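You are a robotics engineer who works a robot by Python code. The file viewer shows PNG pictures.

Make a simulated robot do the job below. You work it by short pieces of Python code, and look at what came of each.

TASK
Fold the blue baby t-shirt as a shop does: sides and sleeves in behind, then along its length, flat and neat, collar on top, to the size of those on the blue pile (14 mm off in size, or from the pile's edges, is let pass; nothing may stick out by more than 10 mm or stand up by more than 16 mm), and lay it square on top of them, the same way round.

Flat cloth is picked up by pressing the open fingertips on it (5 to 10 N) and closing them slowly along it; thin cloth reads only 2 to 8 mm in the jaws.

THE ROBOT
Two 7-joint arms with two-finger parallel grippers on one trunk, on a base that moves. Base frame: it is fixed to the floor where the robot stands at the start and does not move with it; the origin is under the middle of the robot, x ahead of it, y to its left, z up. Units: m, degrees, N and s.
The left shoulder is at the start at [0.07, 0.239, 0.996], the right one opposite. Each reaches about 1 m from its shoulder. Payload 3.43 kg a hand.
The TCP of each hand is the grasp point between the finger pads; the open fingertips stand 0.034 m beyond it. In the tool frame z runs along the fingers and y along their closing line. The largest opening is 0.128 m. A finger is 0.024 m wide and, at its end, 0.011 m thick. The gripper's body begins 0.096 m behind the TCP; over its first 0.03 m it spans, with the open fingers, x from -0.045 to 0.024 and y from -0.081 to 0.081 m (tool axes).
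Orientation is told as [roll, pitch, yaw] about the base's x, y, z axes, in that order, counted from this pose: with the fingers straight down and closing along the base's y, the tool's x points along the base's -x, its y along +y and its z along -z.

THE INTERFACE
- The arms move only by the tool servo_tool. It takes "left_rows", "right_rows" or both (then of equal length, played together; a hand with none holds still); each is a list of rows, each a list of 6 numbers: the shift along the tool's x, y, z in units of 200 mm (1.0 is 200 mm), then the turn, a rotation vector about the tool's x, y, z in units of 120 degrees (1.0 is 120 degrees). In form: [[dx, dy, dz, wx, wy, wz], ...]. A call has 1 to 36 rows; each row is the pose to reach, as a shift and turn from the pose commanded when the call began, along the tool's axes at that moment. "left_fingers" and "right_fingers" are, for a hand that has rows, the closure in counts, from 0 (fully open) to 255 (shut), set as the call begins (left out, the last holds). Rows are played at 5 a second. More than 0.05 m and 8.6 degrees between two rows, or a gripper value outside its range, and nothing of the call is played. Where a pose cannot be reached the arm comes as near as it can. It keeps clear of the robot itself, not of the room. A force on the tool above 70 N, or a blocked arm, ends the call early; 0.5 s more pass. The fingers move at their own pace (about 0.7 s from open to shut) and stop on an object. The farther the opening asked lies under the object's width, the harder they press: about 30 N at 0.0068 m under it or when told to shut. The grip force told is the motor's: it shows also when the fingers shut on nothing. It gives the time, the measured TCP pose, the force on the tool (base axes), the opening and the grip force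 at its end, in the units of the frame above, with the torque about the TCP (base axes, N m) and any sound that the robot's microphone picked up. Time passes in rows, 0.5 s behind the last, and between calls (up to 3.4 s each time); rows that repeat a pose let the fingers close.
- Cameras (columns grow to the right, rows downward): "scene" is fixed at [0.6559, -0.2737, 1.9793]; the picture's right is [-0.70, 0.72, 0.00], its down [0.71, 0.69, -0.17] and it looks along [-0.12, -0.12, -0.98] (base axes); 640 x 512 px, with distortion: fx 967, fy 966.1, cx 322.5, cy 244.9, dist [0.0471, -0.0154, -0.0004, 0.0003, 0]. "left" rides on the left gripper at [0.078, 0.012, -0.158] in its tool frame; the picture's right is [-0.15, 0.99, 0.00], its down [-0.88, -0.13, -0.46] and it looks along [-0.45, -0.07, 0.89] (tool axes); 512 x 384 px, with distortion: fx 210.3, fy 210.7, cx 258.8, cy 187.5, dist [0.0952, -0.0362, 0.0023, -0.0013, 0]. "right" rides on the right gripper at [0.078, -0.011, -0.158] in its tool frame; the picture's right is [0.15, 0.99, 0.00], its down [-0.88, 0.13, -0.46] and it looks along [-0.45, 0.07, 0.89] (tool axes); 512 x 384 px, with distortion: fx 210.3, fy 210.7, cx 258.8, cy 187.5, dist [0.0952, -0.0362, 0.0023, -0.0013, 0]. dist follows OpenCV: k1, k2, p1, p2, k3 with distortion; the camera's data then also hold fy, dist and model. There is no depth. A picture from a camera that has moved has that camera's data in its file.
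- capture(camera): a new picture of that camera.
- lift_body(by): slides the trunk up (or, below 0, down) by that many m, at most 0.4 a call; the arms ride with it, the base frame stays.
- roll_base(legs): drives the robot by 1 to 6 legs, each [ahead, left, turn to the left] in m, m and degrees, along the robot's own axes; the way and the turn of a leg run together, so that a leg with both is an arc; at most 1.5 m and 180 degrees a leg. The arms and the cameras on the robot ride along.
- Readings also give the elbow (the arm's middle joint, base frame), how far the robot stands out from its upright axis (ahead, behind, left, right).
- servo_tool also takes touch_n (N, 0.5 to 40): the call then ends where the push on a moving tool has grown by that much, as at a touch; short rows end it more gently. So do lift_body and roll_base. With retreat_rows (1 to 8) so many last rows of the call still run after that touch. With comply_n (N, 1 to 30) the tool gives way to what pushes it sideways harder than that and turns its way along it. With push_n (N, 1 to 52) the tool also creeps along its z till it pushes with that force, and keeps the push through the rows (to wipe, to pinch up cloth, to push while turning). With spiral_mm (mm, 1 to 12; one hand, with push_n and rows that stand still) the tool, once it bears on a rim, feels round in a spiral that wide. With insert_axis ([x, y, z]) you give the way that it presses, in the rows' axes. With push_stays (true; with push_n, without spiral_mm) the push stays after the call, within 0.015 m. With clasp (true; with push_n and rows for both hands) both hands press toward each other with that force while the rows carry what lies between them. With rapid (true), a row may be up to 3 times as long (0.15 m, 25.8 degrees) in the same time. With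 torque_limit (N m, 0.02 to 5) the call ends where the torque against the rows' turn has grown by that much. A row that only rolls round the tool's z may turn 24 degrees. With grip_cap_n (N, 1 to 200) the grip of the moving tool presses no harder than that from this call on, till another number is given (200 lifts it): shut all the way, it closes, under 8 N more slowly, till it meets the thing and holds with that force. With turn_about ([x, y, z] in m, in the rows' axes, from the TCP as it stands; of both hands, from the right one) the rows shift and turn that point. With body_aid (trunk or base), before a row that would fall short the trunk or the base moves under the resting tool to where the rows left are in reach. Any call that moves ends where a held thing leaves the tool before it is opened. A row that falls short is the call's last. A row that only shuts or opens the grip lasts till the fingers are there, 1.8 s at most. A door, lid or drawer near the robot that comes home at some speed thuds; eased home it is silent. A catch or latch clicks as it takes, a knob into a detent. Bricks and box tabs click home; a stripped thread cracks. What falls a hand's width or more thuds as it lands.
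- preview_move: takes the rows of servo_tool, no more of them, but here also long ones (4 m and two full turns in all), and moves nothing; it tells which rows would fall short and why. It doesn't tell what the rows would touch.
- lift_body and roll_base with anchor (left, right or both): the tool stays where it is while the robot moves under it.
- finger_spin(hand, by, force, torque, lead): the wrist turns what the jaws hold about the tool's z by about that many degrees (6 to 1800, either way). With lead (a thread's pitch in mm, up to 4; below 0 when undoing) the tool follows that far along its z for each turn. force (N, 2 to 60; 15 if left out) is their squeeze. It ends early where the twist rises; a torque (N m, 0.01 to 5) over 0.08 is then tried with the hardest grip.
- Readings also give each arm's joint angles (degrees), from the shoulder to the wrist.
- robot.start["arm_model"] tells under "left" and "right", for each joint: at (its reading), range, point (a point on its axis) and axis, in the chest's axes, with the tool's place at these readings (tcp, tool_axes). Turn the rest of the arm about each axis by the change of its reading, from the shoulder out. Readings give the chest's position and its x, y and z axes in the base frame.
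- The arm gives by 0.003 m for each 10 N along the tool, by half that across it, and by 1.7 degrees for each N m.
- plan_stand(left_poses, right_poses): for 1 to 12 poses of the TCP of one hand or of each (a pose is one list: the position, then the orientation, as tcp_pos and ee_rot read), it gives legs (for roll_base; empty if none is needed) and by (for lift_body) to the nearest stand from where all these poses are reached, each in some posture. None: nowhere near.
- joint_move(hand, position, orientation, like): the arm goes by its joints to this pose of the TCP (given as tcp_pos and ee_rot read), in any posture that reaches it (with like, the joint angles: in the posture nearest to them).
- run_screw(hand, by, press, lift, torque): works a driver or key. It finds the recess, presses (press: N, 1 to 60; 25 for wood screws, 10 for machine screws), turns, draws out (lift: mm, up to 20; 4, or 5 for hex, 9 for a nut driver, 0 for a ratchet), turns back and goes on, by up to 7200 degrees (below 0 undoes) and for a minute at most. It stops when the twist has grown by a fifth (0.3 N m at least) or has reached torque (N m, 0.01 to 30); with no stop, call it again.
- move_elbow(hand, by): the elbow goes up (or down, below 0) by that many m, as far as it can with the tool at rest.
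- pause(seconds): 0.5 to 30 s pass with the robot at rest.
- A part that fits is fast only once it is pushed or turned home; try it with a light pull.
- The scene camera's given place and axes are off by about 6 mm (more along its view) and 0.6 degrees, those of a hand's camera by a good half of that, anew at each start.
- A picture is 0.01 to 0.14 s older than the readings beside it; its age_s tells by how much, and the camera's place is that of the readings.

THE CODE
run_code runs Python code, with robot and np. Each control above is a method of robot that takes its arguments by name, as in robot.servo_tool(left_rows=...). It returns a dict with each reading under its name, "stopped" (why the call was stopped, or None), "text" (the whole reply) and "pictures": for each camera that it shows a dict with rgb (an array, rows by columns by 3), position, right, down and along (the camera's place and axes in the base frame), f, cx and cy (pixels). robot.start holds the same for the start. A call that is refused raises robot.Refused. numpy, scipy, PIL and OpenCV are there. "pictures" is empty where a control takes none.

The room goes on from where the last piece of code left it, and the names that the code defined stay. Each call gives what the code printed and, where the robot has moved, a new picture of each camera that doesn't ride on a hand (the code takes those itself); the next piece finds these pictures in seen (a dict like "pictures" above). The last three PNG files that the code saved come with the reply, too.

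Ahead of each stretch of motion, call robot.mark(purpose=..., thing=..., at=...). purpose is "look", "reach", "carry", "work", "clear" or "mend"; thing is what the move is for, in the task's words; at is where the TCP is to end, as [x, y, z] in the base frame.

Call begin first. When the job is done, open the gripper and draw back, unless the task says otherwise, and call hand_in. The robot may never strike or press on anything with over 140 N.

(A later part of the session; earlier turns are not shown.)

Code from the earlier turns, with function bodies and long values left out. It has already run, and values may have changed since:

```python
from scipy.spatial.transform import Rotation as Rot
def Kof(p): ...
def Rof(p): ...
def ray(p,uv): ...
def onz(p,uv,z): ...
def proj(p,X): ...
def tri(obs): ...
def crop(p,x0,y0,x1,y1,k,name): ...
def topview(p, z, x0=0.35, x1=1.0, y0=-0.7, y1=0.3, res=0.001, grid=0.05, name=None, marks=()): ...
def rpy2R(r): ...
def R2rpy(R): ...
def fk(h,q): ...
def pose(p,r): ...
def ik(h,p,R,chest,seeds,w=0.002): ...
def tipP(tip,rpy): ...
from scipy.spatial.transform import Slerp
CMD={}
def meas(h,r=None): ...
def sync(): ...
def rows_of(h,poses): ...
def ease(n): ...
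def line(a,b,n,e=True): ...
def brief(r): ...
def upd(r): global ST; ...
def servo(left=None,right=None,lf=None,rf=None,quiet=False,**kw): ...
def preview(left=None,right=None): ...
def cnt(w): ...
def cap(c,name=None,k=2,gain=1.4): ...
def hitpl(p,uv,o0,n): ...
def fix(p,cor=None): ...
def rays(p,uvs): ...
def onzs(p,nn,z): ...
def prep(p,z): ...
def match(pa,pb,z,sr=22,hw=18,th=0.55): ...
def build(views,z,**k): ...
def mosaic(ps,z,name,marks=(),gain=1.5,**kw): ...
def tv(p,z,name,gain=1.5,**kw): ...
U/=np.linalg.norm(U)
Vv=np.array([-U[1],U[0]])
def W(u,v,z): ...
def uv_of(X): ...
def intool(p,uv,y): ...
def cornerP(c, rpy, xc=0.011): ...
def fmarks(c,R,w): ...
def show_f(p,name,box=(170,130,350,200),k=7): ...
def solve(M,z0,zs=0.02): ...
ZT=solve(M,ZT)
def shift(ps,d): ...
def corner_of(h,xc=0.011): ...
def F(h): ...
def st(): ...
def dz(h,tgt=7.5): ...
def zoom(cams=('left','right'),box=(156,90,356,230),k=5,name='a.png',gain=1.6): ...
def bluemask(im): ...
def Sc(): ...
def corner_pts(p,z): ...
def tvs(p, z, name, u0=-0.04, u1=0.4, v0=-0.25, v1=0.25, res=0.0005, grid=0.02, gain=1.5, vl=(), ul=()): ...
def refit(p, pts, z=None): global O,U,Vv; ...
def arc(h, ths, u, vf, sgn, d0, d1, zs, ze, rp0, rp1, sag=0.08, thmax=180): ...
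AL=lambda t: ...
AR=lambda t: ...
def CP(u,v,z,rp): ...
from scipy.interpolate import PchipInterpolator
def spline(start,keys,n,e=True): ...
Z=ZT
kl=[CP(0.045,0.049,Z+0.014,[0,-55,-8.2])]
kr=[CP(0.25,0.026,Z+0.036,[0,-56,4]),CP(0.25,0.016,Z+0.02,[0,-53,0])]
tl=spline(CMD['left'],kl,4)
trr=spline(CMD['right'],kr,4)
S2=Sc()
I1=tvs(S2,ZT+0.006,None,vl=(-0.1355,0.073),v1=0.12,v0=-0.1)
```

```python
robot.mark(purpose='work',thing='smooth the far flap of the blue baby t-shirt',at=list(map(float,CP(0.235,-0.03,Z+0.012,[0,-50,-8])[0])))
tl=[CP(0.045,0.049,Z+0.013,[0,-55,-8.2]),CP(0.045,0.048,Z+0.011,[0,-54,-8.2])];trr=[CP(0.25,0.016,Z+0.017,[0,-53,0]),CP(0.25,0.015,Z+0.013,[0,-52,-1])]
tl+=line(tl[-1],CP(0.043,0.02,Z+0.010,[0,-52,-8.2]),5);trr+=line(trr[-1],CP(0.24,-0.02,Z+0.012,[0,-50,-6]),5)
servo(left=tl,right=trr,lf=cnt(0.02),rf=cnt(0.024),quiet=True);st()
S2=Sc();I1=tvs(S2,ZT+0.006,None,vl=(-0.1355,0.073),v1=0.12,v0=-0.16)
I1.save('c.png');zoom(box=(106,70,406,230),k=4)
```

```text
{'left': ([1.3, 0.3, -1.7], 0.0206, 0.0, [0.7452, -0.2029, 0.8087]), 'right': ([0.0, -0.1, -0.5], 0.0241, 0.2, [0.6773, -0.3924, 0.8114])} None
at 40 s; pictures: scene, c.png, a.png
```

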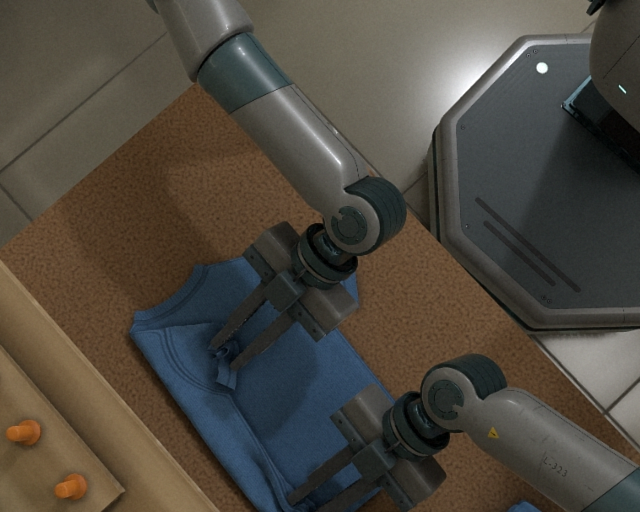

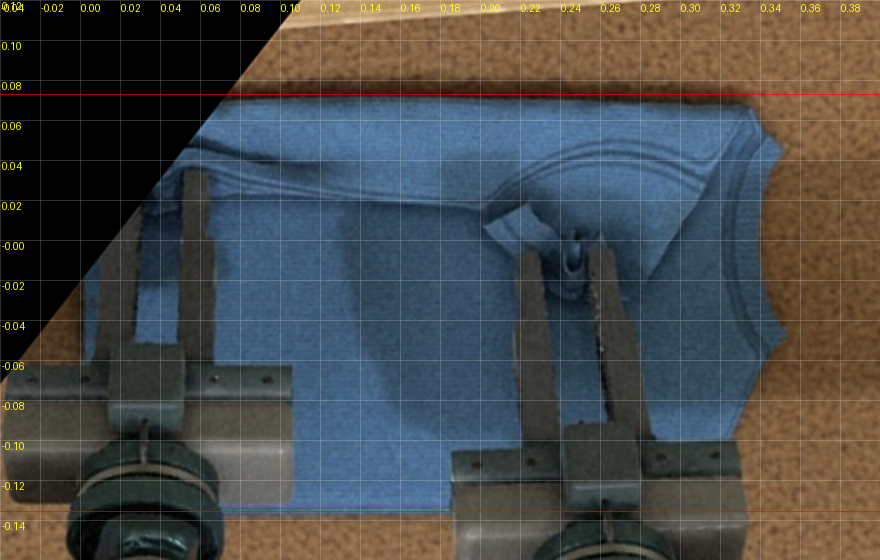

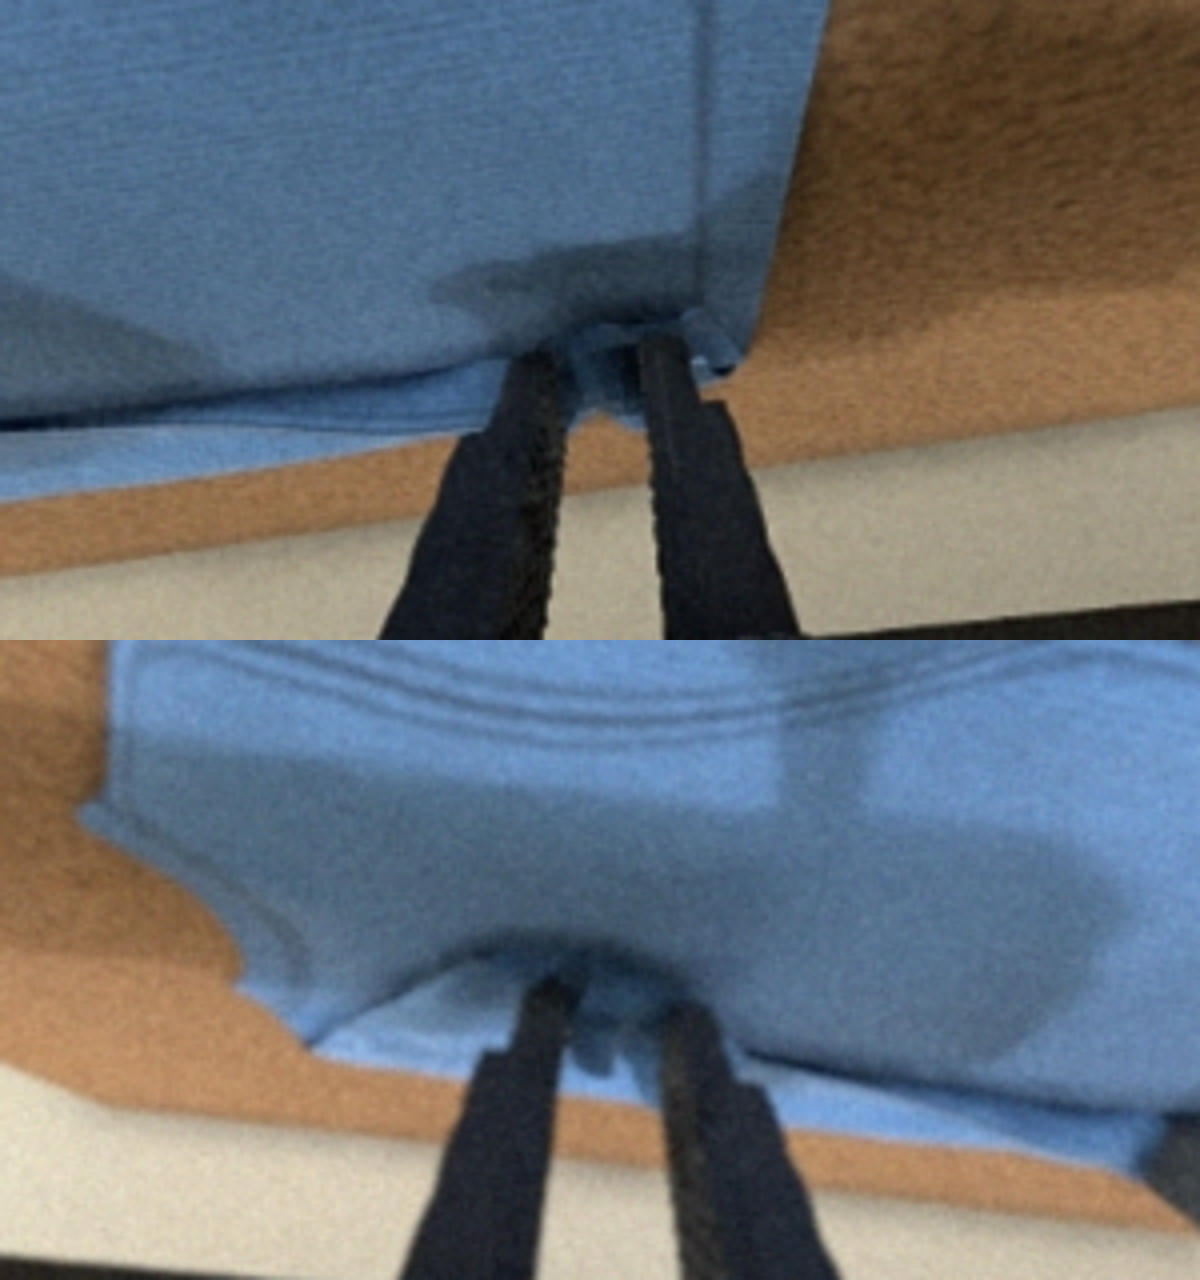

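```python
tl=line(CMD['left'],CP(0.036,-0.018,Z+0.009,[0,-48,-8.2]),7);trr=line(CMD['right'],CP(0.232,-0.078,Z+0.010,[0,-44,-8]),7)
preview(left=tl,right=trr)
servo(left=tl,right=trr,lf=cnt(0.032),rf=cnt(0.038),quiet=True);st()
S2=Sc();I1=tvs(S2,ZT+0.006,None,vl=(-0.1355,0.073),v1=0.12,v0=-0.16)
I1.save('c.png');zoom(box=(106,70,406,230),k=4)
```

```text
every row is in reach
{'left': ([0.9, 0.0, -0.5], 0.0325, 0.0, [0.7091, -0.1897, 0.8075]), 'right': ([-0.2, -0.4, -0.4], 0.0381, 0.0, [0.6217, -0.3757, 0.8098])} None
at 42 s; pictures: scene, c.png, a.png
```

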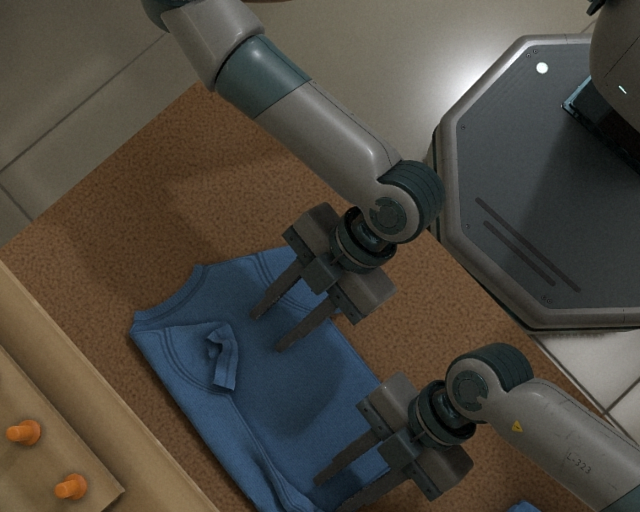

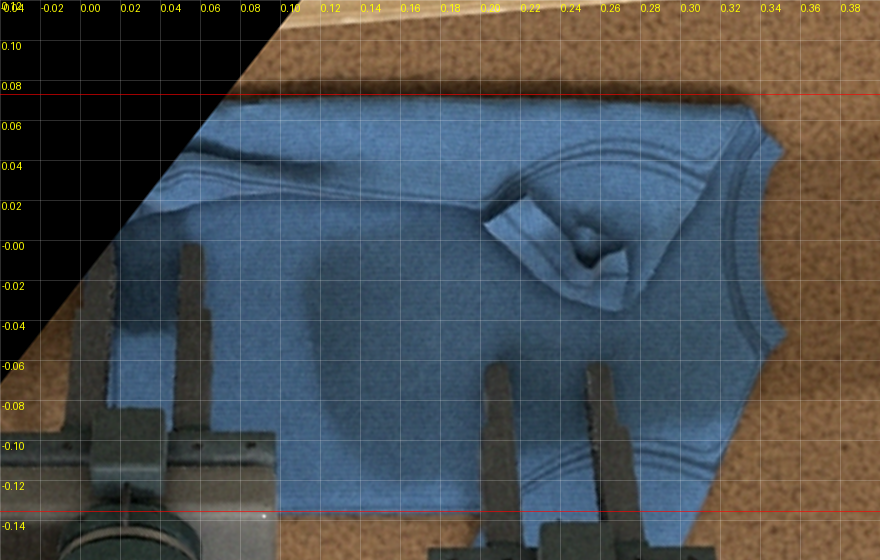

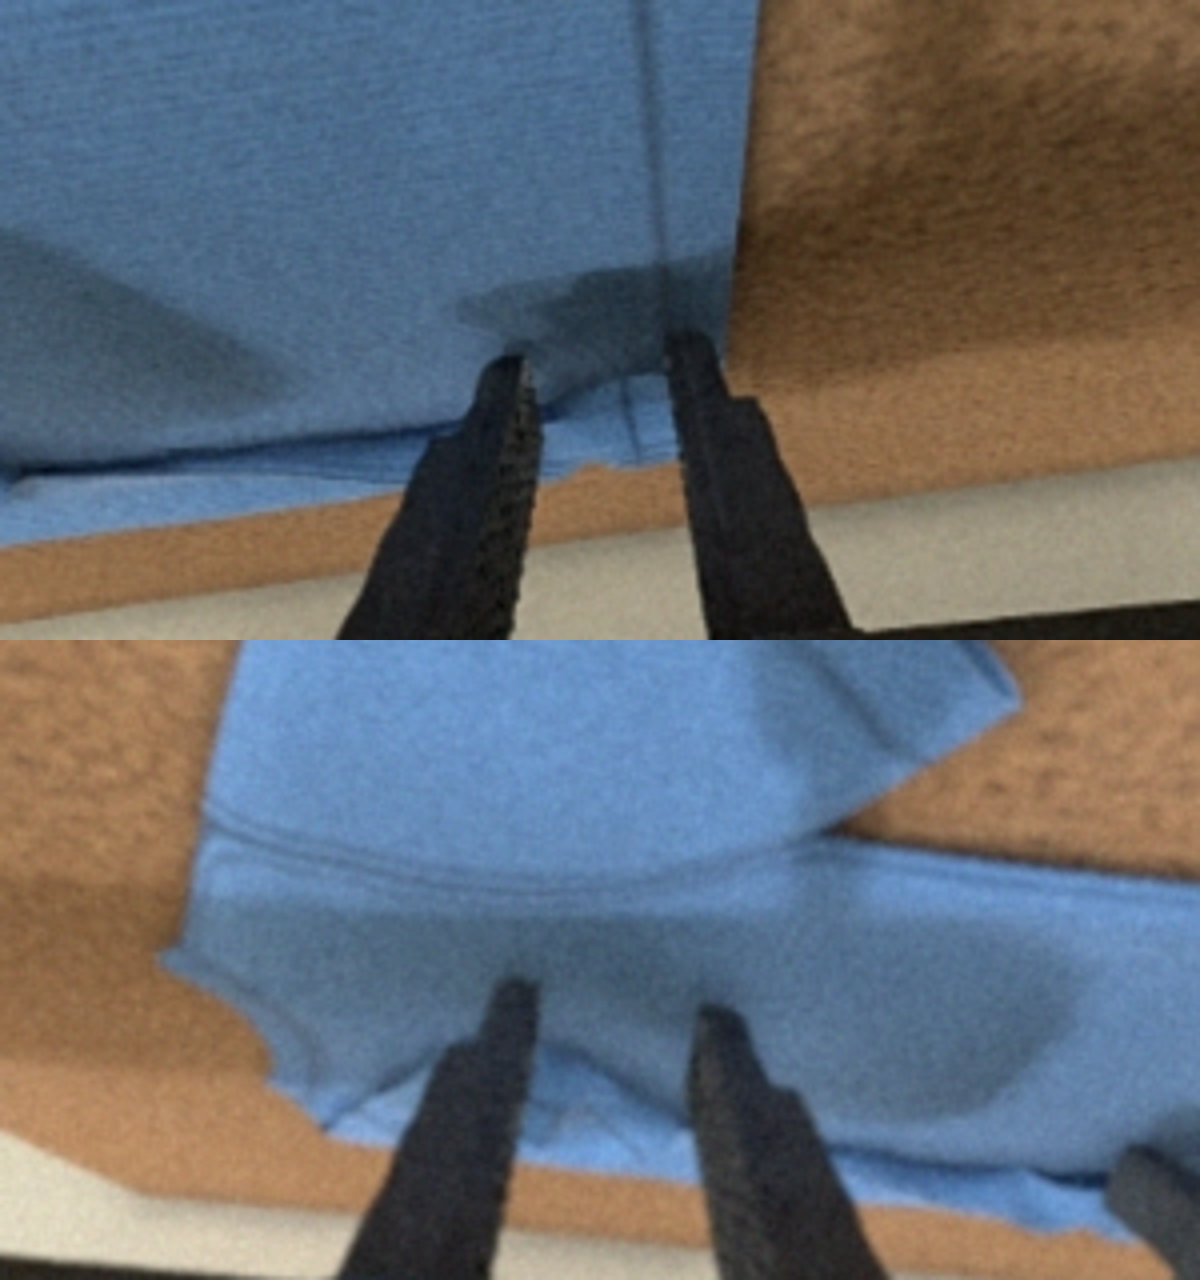

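```python
robot.mark(purpose='work',thing='smooth the turned-back cuff and side seam of the blue baby t-shirt',at=list(map(float,CP(0.262,0.022,Z+0.022,[0,-14,-35])[0])))
kl=[CP(0.05,0.0,Z+0.038,[0,-38,-8.2]),CP(0.078,0.045,Z+0.04,[0,-25,-8.2]),CP(0.085,0.056,Z+0.026,[0,-22,-8.2])]
kr=[CP(0.24,-0.055,Z+0.038,[0,-33,-15]),CP(0.256,0.005,Z+0.04,[0,-18,-30]),CP(0.262,0.022,Z+0.026,[0,-14,-35])]
tl=spline(CMD['left'],kl,9);trr=spline(CMD['right'],kr,9)
print([(p-R[:,2]*0.236).round(3).tolist() for p,R in (tl[-1],trr[-1])])
r=preview(left=tl,right=trr)
servo(left=tl,right=trr,lf=cnt(0.024),rf=cnt(0.02),quiet=True);st()
zoom(box=(106,50,406,210),k=4)
```

```text
[[0.685, -0.237, 1.08], [0.671, -0.388, 1.09]]
every row is in reach
{'left': ([0.1, -0.1, 0.5], 0.0245, 0.1, [0.7746, -0.2497, 0.8243]), 'right': ([-0.1, 0.1, -0.8], 0.0199, 0.1, [0.7161, -0.4201, 0.8244])} None
at 45 s; pictures: scene, a.png
```

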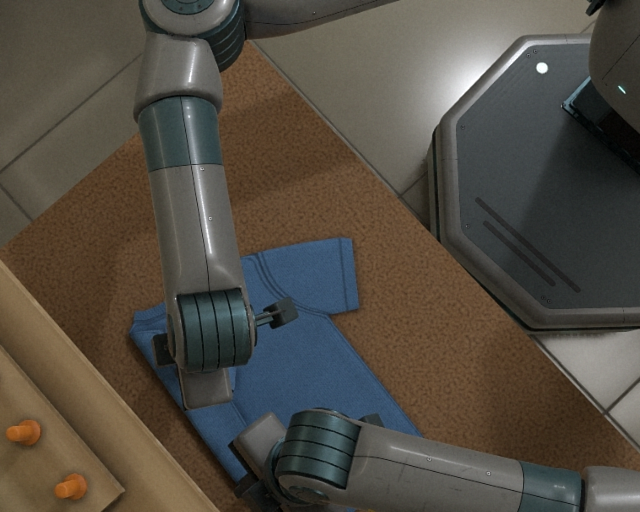

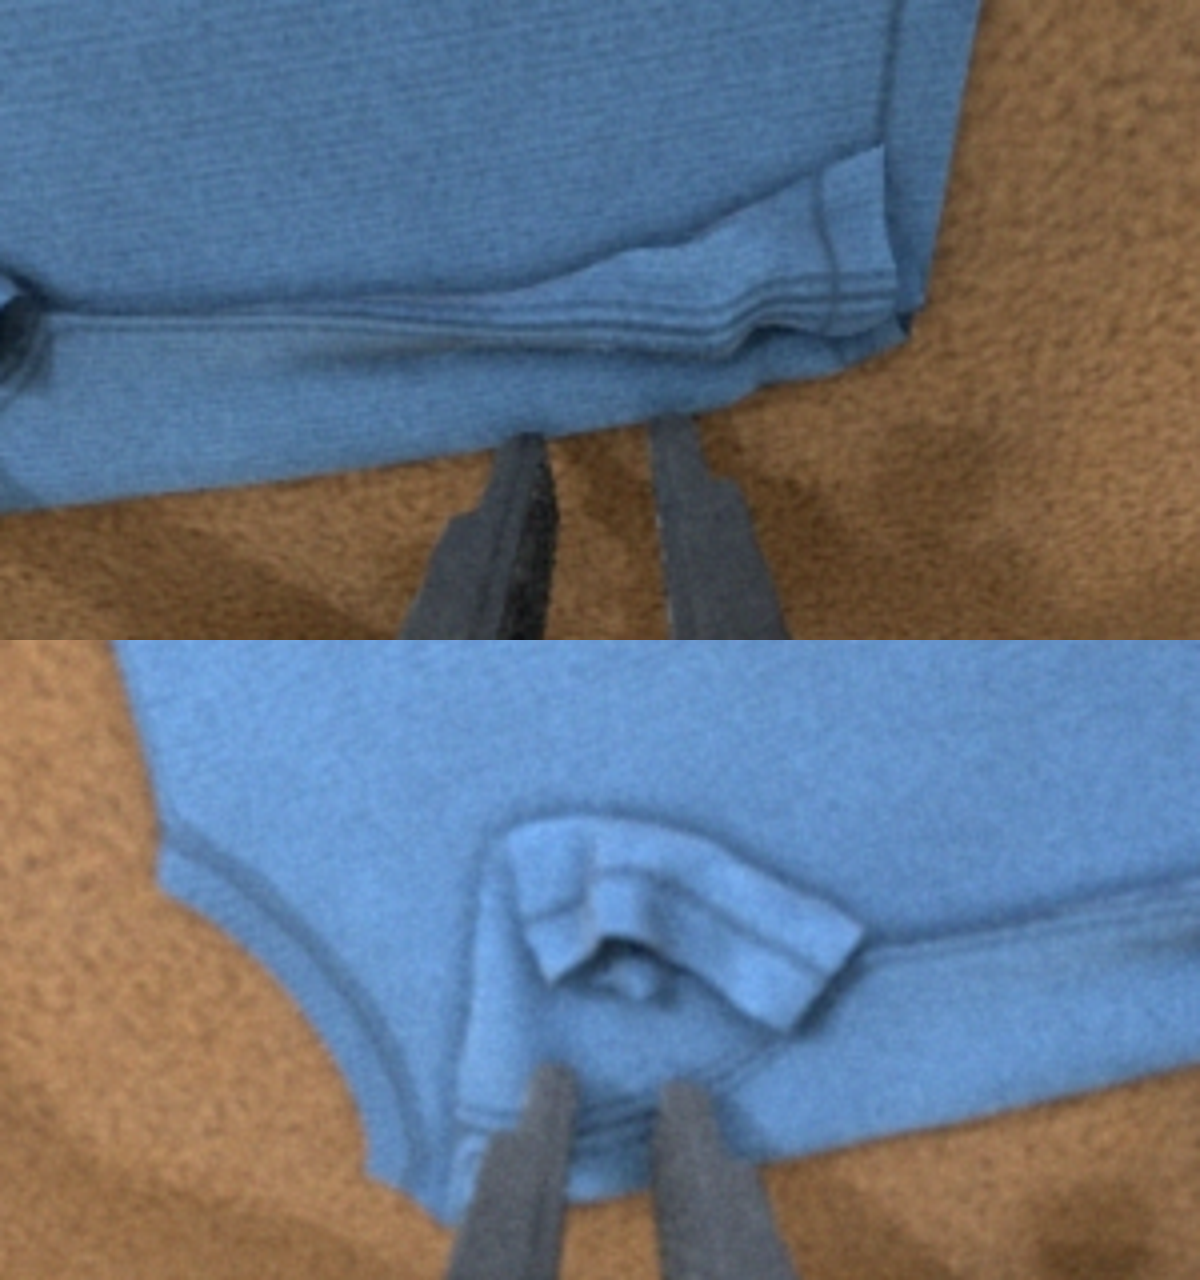

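```python
kl=[CP(0.07,0.052,Z+0.011,[0,-21,-8.2]),CP(0.066,0.04,Z+0.0075,[0,-20,-8.2]),CP(0.062,0.015,Z+0.007,[0,-18,-8.2]),CP(0.058,-0.008,Z+0.007,[0,-17,-8.2]),CP(0.05,-0.03,Z+0.03,[0,-15,-8.2])]
kr=[CP(0.262,0.022,Z+0.018,[0,-14,-35]),CP(0.26,0.018,Z+0.011,[0,-14,-35])]
tl=spline(CMD['left'],kl,13);trr=spline(CMD['right'],kr,13)
servo(left=tl,right=trr,quiet=True);st()
kr=[CP(0.255,0.008,Z+0.0078,[0,-13,-35]),CP(0.24,-0.02,Z+0.007,[0,-12,-35]),CP(0.226,-0.048,Z+0.007,[0,-11,-35]),CP(0.219,-0.064,Z+0.008,[0,-11,-35]),CP(0.222,-0.08,Z+0.035,[0,-10,-35])]
kl=[CP(0.025,-0.07,Z+0.045,[0,-10,-8.2])]
tl=spline(CMD['left'],kl,14);trr=spline(CMD['right'],kr,14)
r=preview(left=tl,right=trr)
if 'every row' in r['text']:
    servo(left=tl,right=trr,quiet=True);st()
S2=Sc();I1=tvs(S2,ZT+0.006,'c.png',vl=(-0.1355,0.073),v1=0.12,v0=-0.16)
zoom(box=(56,90,456,260),k=3)
```

```text
{'left': ([0.4, -0.3, -0.2], 0.0245, 0.1, [0.6946, -0.2024, 0.8287]), 'right': ([0.2, -0.1, -0.7], 0.0199, 0.0, [0.7121, -0.4175, 0.8097])} None
every row is in reach
{'left': ([0.2, -0.6, 0.5], 0.0245, 0.0, [0.6588, -0.1718, 0.8439]), 'right': ([0.3, 0.1, -1.5], 0.0199, 0.1, [0.6206, -0.3655, 0.8342])} None
at 52 s; pictures: scene, c.png, a.png
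```

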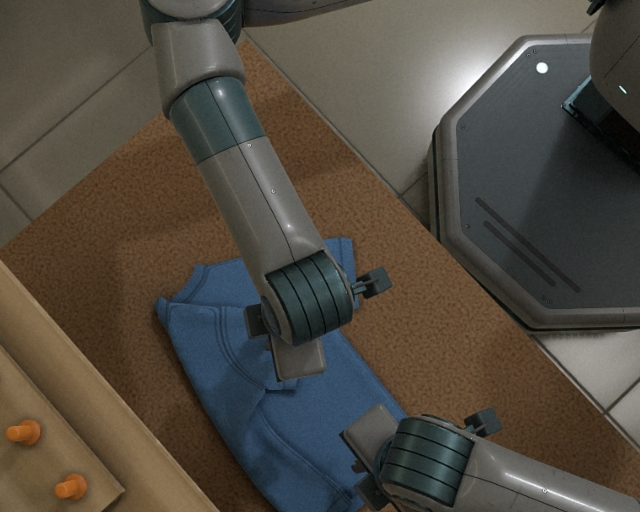

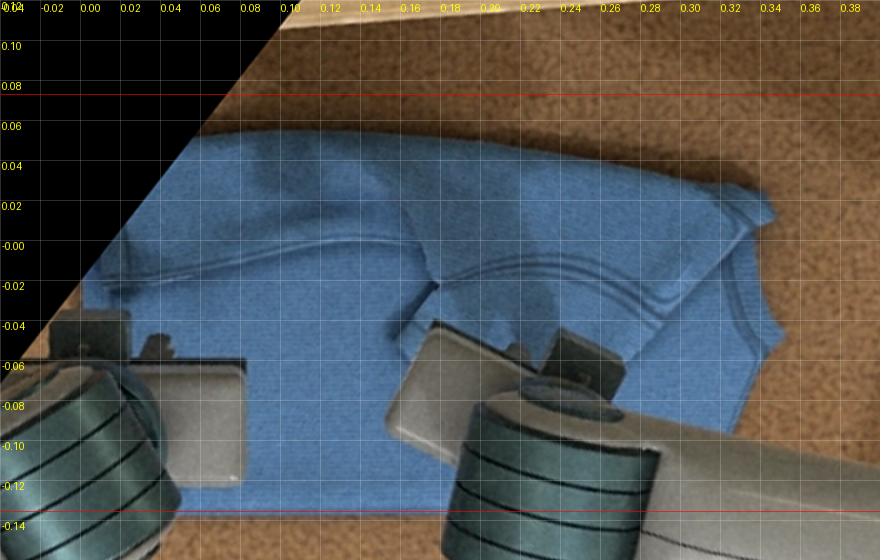

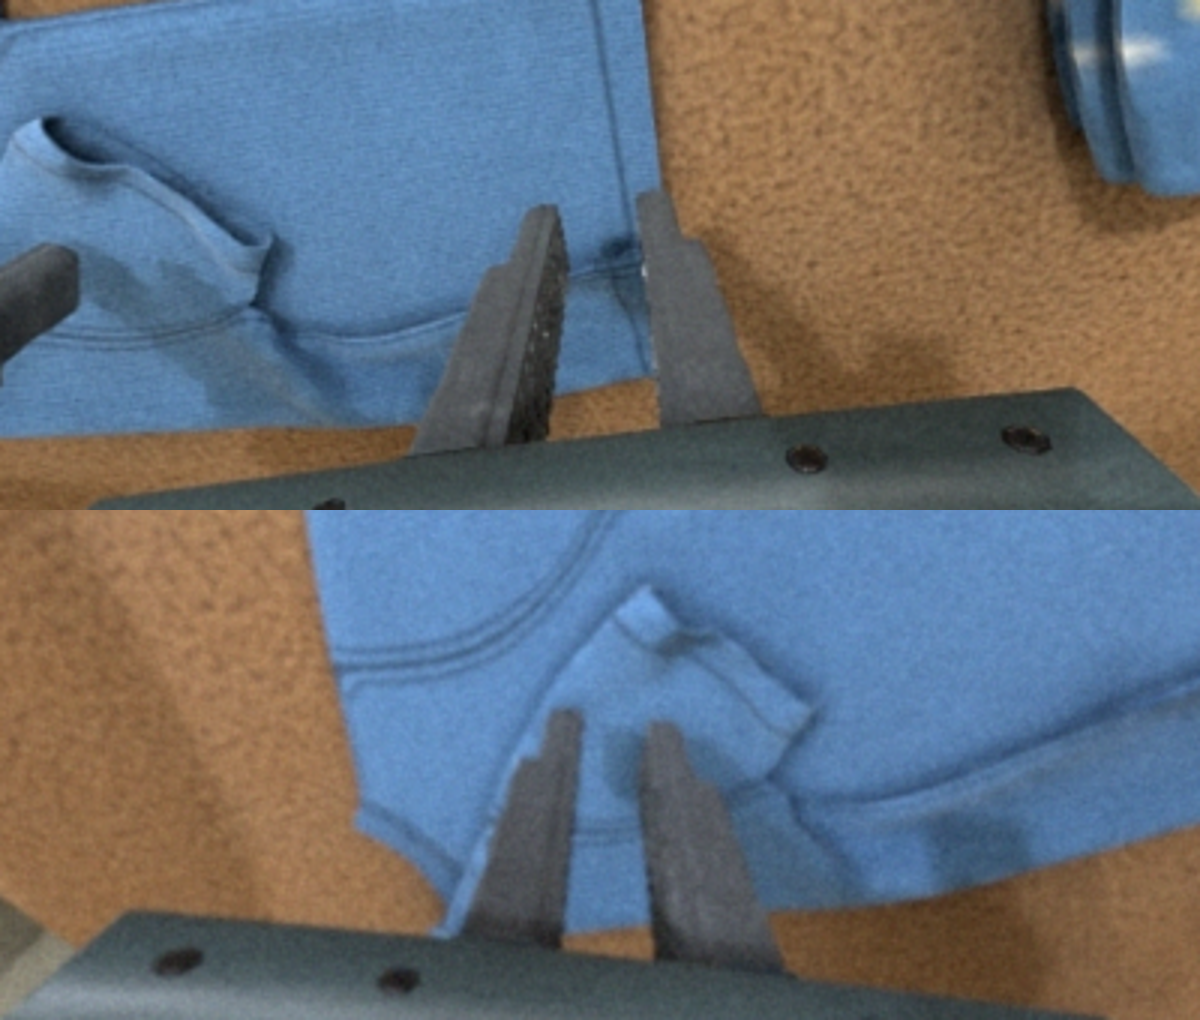

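```python
robot.mark(purpose='mend',thing='far side crease of the blue baby t-shirt',at=list(map(float,CP(0.264,0.044,Z+0.007,[0,-25,-1])[0])))
kl=[CP(0.048,-0.005,Z+0.03,[0,-22,-1]),CP(0.055,0.008,Z+0.016,[0,-25,0]),CP(0.055,0.008,Z+0.0065,[0,-25,0])]
kr=[CP(0.24,-0.028,Z+0.028,[0,-22,-21]),CP(0.245,-0.018,Z+0.016,[0,-25,-18]),CP(0.245,-0.018,Z+0.007,[0,-25,-18])]
tl=spline(CMD['left'],kl,8);trr=spline(CMD['right'],kr,8)
tl+=line(tl[-1],CP(0.055,0.021,Z+0.0065,[0,-25,-3]),5);trr+=line(trr[-1],CP(0.252,0.005,Z+0.007,[0,-25,-12]),5)
r=preview(left=tl,right=trr)
if 'every row' in r['text']:
    servo(left=tl,right=trr,lf=cnt(0.048),rf=cnt(0.048),quiet=True);st()
S2=Sc();I1=tvs(S2,ZT+0.006,'c.png',vl=(-0.1355,0.073),v1=0.12,v0=-0.16)
zoom(box=(106,70,406,230),k=4)
```

```text
every row is in reach
{'left': ([-0.7, 0.1, 0.2], 0.0486, 0.0, [0.7446, -0.215, 0.8052]), 'right': ([-1.2, 0.5, -0.2], 0.0479, 0.0, [0.7005, -0.4075, 0.806])} None
at 55 s; pictures: scene, c.png, a.png
```

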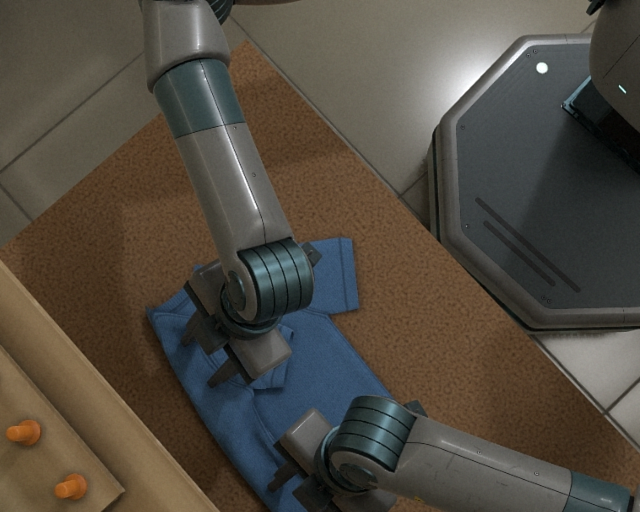

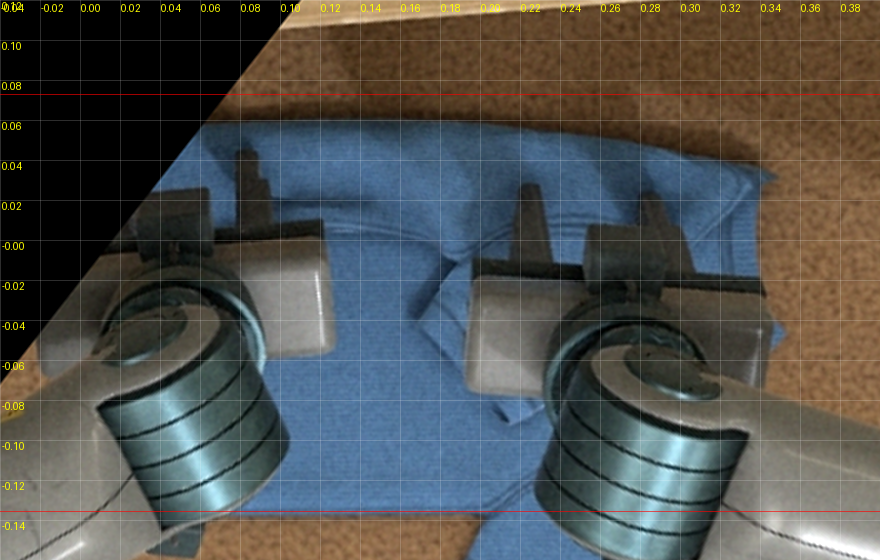

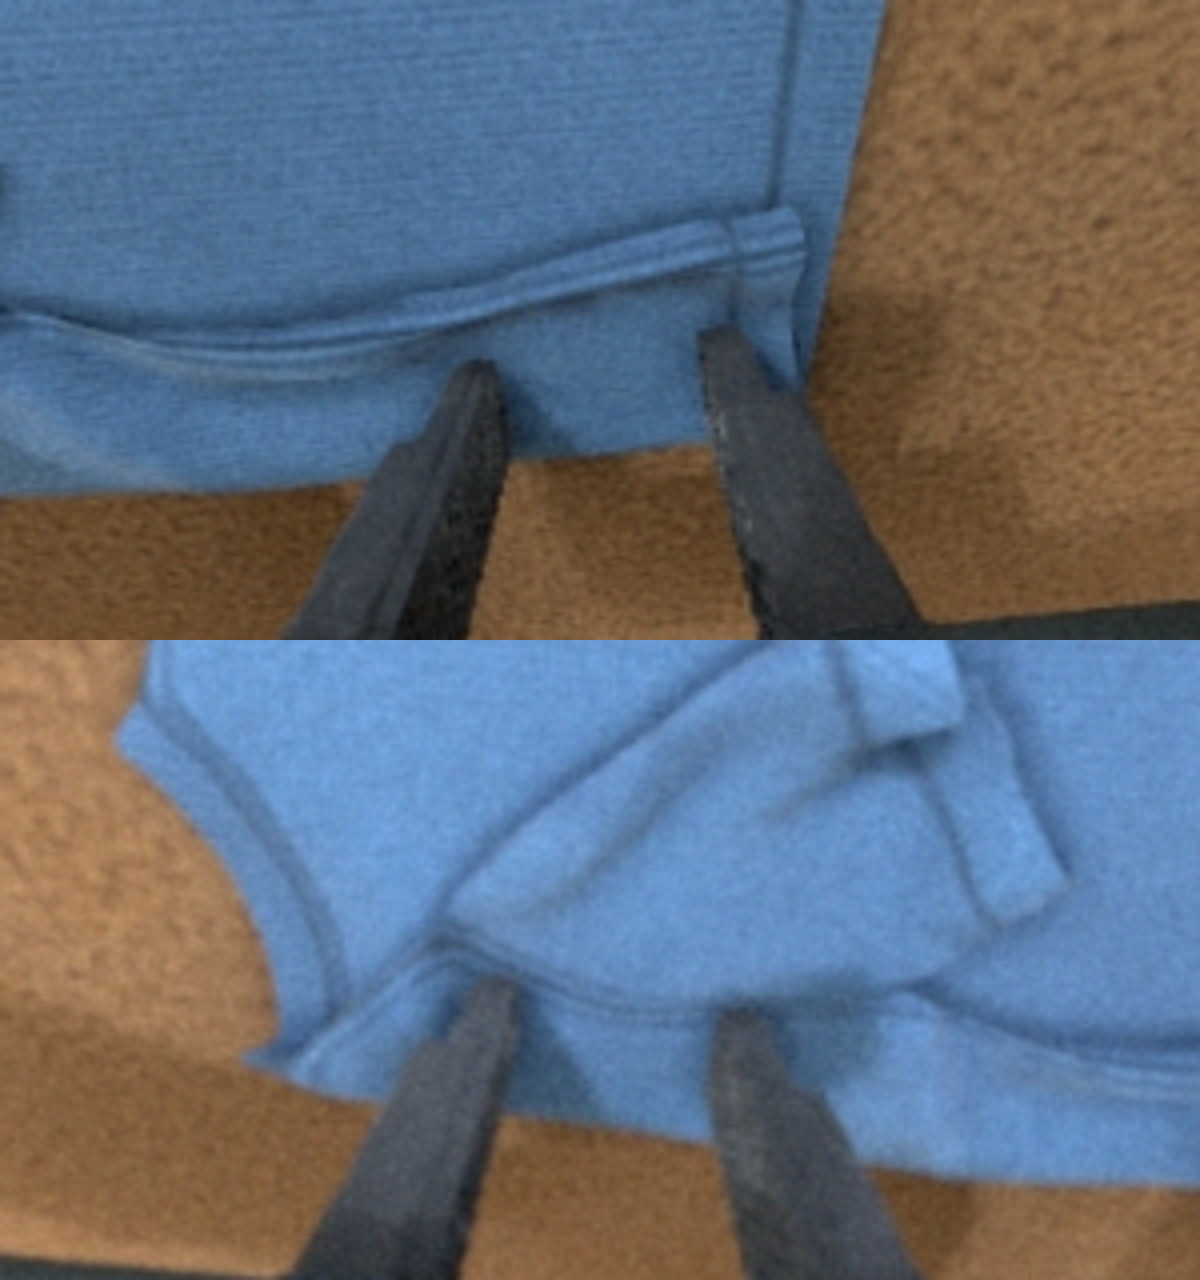

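```python
tl=line(CMD['left'],CP(0.055,0.043,Z+0.006,[0,-25,-7]),7);trr=line(CMD['right'],CP(0.265,0.045,Z+0.0068,[0,-25,-1]),7)
servo(left=tl,right=trr,quiet=True);st()
S2=Sc();I1=tvs(S2,ZT+0.006,'c.png',vl=(-0.1355,0.073),v1=0.12,v0=-0.16)
zoom(box=(106,40,406,220),k=4)
```

```text
{'left': ([-0.5, 0.0, 0.4], 0.0486, 0.2, [0.7665, -0.218, 0.8049]), 'right': ([-0.9, 0.5, -0.2], 0.0479, 0.1, [0.7375, -0.4259, 0.8061])} None
at 57 s; pictures: scene, c.png, a.png
```

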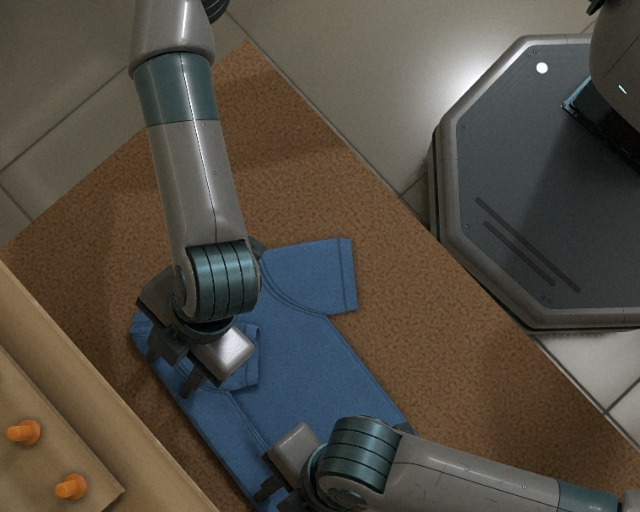

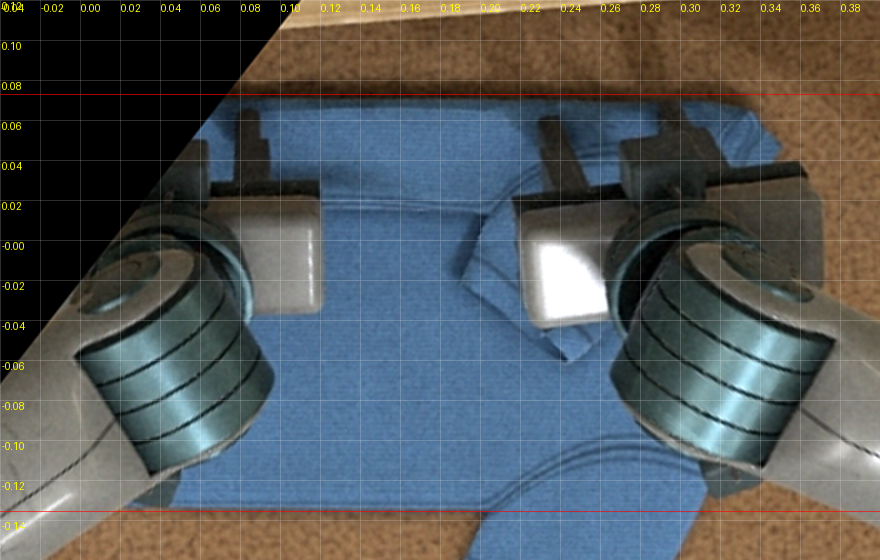

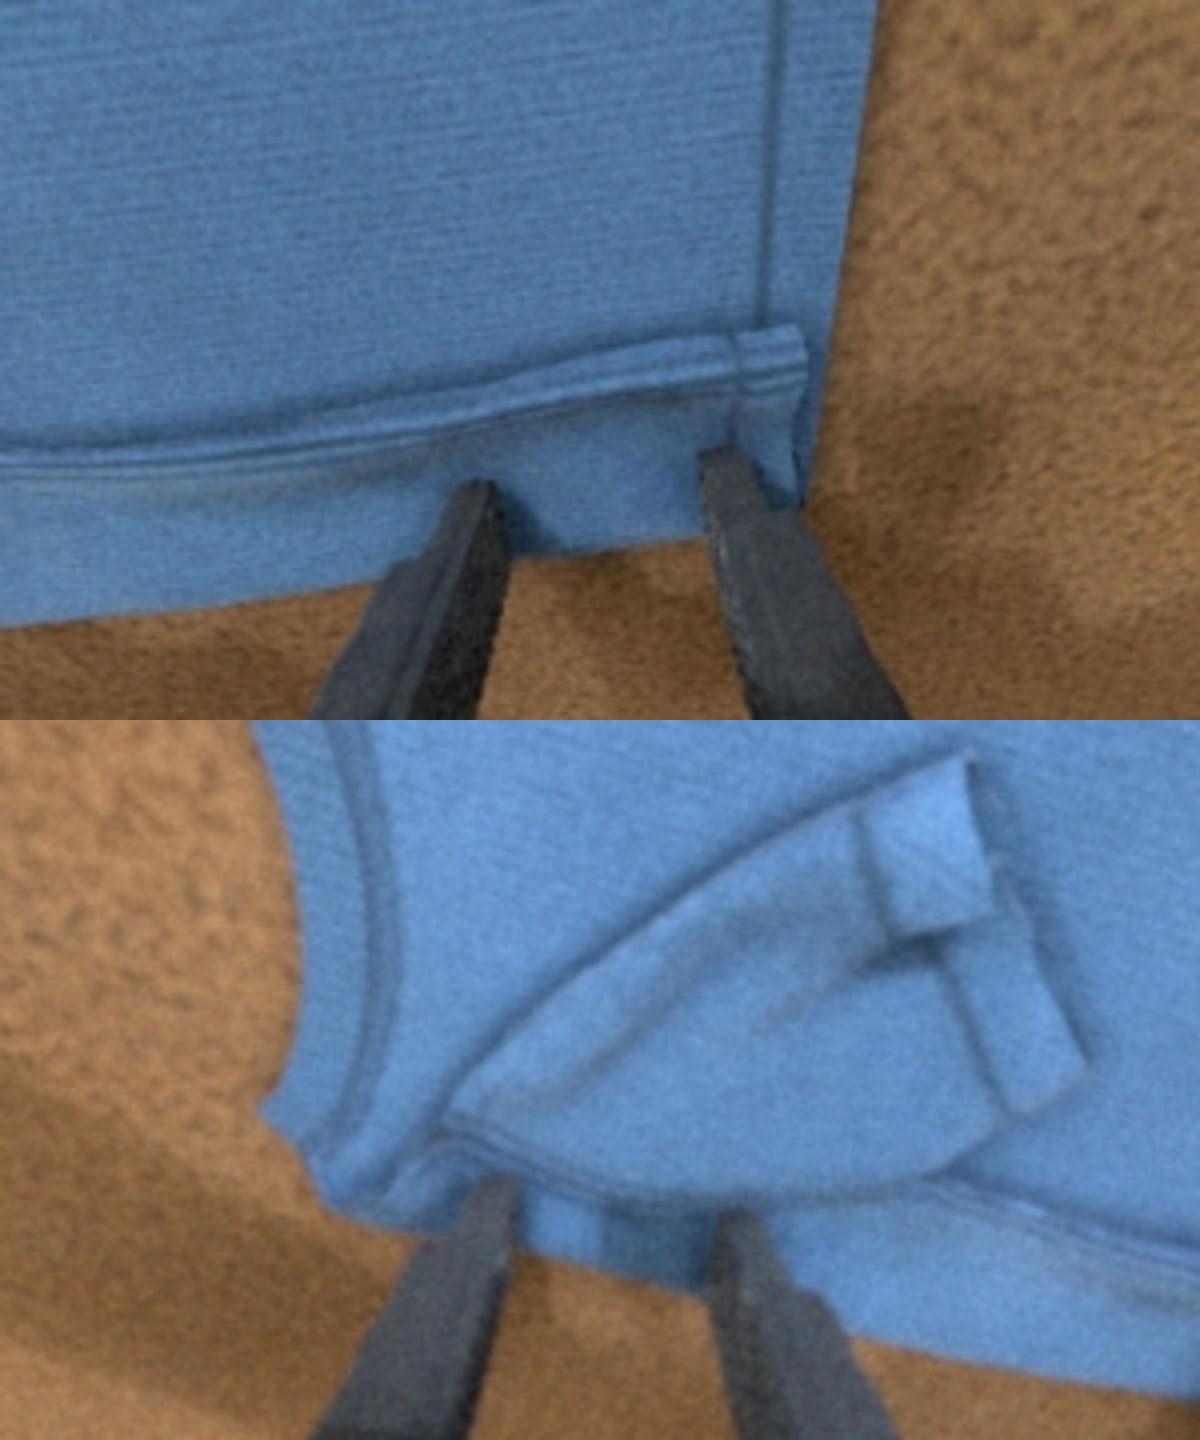

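```python
tl=line(CMD['left'],CP(0.055,0.050,Z+0.0066,[0,-25,-7.5]),3);trr=line(CMD['right'],CP(0.266,0.053,Z+0.0074,[0,-25,-1]),3)
tl+=[CP(0.055,0.050,Z+0.014,[0,-25,-7.5])];trr+=[CP(0.266,0.053,Z+0.015,[0,-25,-1])]
def RL(yaw,lean_dir,lean):
    # hand with closing line at yaw; wrist leaning toward the base-frame direction lean_dir (2-vector)
    d=np.r_[lean_dir,0.]/np.linalg.norm(lean_dir);ax=np.cross([0,0,1.],d)
    return Rot.from_rotvec(ax*np.radians(lean)).as_matrix()@rpy2R([0,0,yaw])
def TP(u,v,z,R): return (W(u,v,z)-R[:,2]*0.034,R)   # middle of the fingertips at (u,v,z)
def tip_of(h): p,R=meas(h);return p+R[:,2]*0.034
nN=np.array([0.537,0.843]);nNb=nN[0]*U+nN[1]*Vv
RHn=RL(-98.2,-Vv,5);RSn=RL(-130.7,-nNb,5)
hl=TP(0.022,-0.125,Z+0.03,RHn);hr=TP(0.240,-0.192,Z+0.03,RSn)
tl+=spline(tl[-1],[TP(0.05,0.03,Z+0.04,RL(-18,-Vv,23)),TP(0.03,-0.07,Z+0.045,RL(-70,-Vv,12)),hl],19)
trr+=spline(trr[-1],[TP(0.262,0.03,Z+0.04,RL(-12,-Vv,23)),TP(0.25,-0.11,Z+0.045,RL(-85,-Vv,12)),hr],19)
def maxstep(h,ps):
    ps=[CMD[h]]+ps;return round(max(np.linalg.norm(a[0]-b[0]) for a,b in zip(ps,ps[1:])),3),round(max(np.degrees(Rot.from_matrix(a[1].T@b[1]).magnitude()) for a,b in zip(ps,ps[1:])),1)
print(maxstep('left',tl),maxstep('right',trr))
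r=preview(left=tl,right=trr)
```

```text
(np.float64(0.011), np.float64(6.4)) (np.float64(0.016), np.float64(8.8))
every row is in reach
at 57 s; pictures: scene
```

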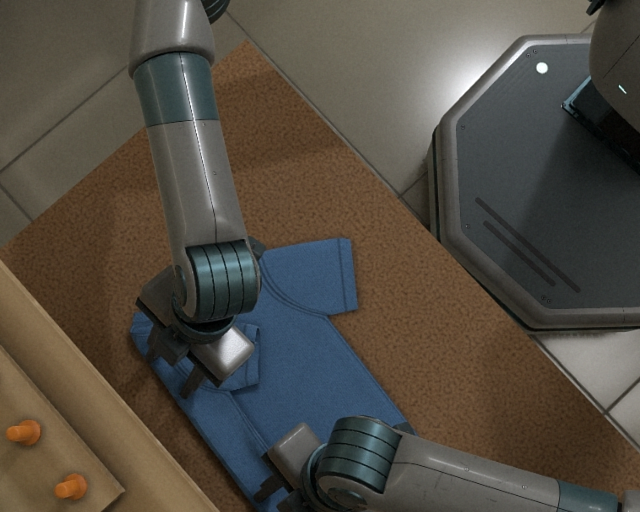

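```python
servo(left=tl[:4],right=trr[:4],quiet=True);st()
hl=TP(0.022,-0.124,Z+0.028,RHn);hr=TP(0.240,-0.191,Z+0.028,RSn)
tl=spline(CMD['left'],[TP(0.05,0.035,Z+0.04,RL(-16,-Vv,23)),TP(0.03,-0.07,Z+0.045,RL(-70,-Vv,12)),hl],20)
trr=spline(CMD['right'],[TP(0.262,0.035,Z+0.04,RL(-10,-Vv,23)),TP(0.25,-0.11,Z+0.045,RL(-85,-Vv,12)),hr],20)
print(maxstep('left',tl),maxstep('right',trr))
robot.mark(purpose='reach',thing='near hem corner and near sleeve of the blue baby t-shirt',at=list(map(float,hl[0])))
servo(left=tl,right=trr,lf=cnt(0.025),rf=cnt(0.025));st()
S2=Sc();I1=tvs(S2,ZT+0.005,'c.png',vl=(-0.1355,0.073),v1=0.12,v0=-0.24)
L5=cap('left','a.png');R4=cap('right','b.png')
```

```text
{'left': ([-0.1, 0.2, -0.6], 0.0486, 0.2, [0.7736, -0.2194, 0.8124]), 'right': ([-0.4, -0.3, -1.0], 0.0479, 0.1, [0.746, -0.4284, 0.8136])} None
(np.float64(0.011), np.float64(6.0)) (np.float64(0.015), np.float64(8.3))
t 62.5 stopped None
  left [0.6027, -0.1604, 0.8611] [4.9, 0.1, -98.3] F [0.3, 0.5, -0.3] w 0.0255 g 0.1 q [110.9, 19.9, -103.2, 98.1, 103.9, -80.0, -23.2] el [0.458, 0.157, 1.136]
  right [0.5059, -0.3649, 0.8615] [5.0, -0.1, -130.6] F [0.1, -0.5, -0.3] w 0.0248 g 0.0 q [100.0, 38.6, -84.8, 121.8, -81.6, 98.4, 34.4] el [0.421, -0.681, 1.06]
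  chest [0.0047, -0.2012, 0.995] ["left joints allow a turn about the tool's z of: [150.0, -220.0]", "right joints allow a turn about the tool's z of: [140.0, -200.0]"]
{'left': ([0.3, -0.3, 1.0], 0.0255, 0.1, [0.6056, -0.1608, 0.8272]), 'right': ([0.1, -0.3, -1.2], 0.0248, 0.0, [0.5081, -0.3669, 0.8276])} None
at 62 s; pictures: scene, c.png, a.png, b.png
```

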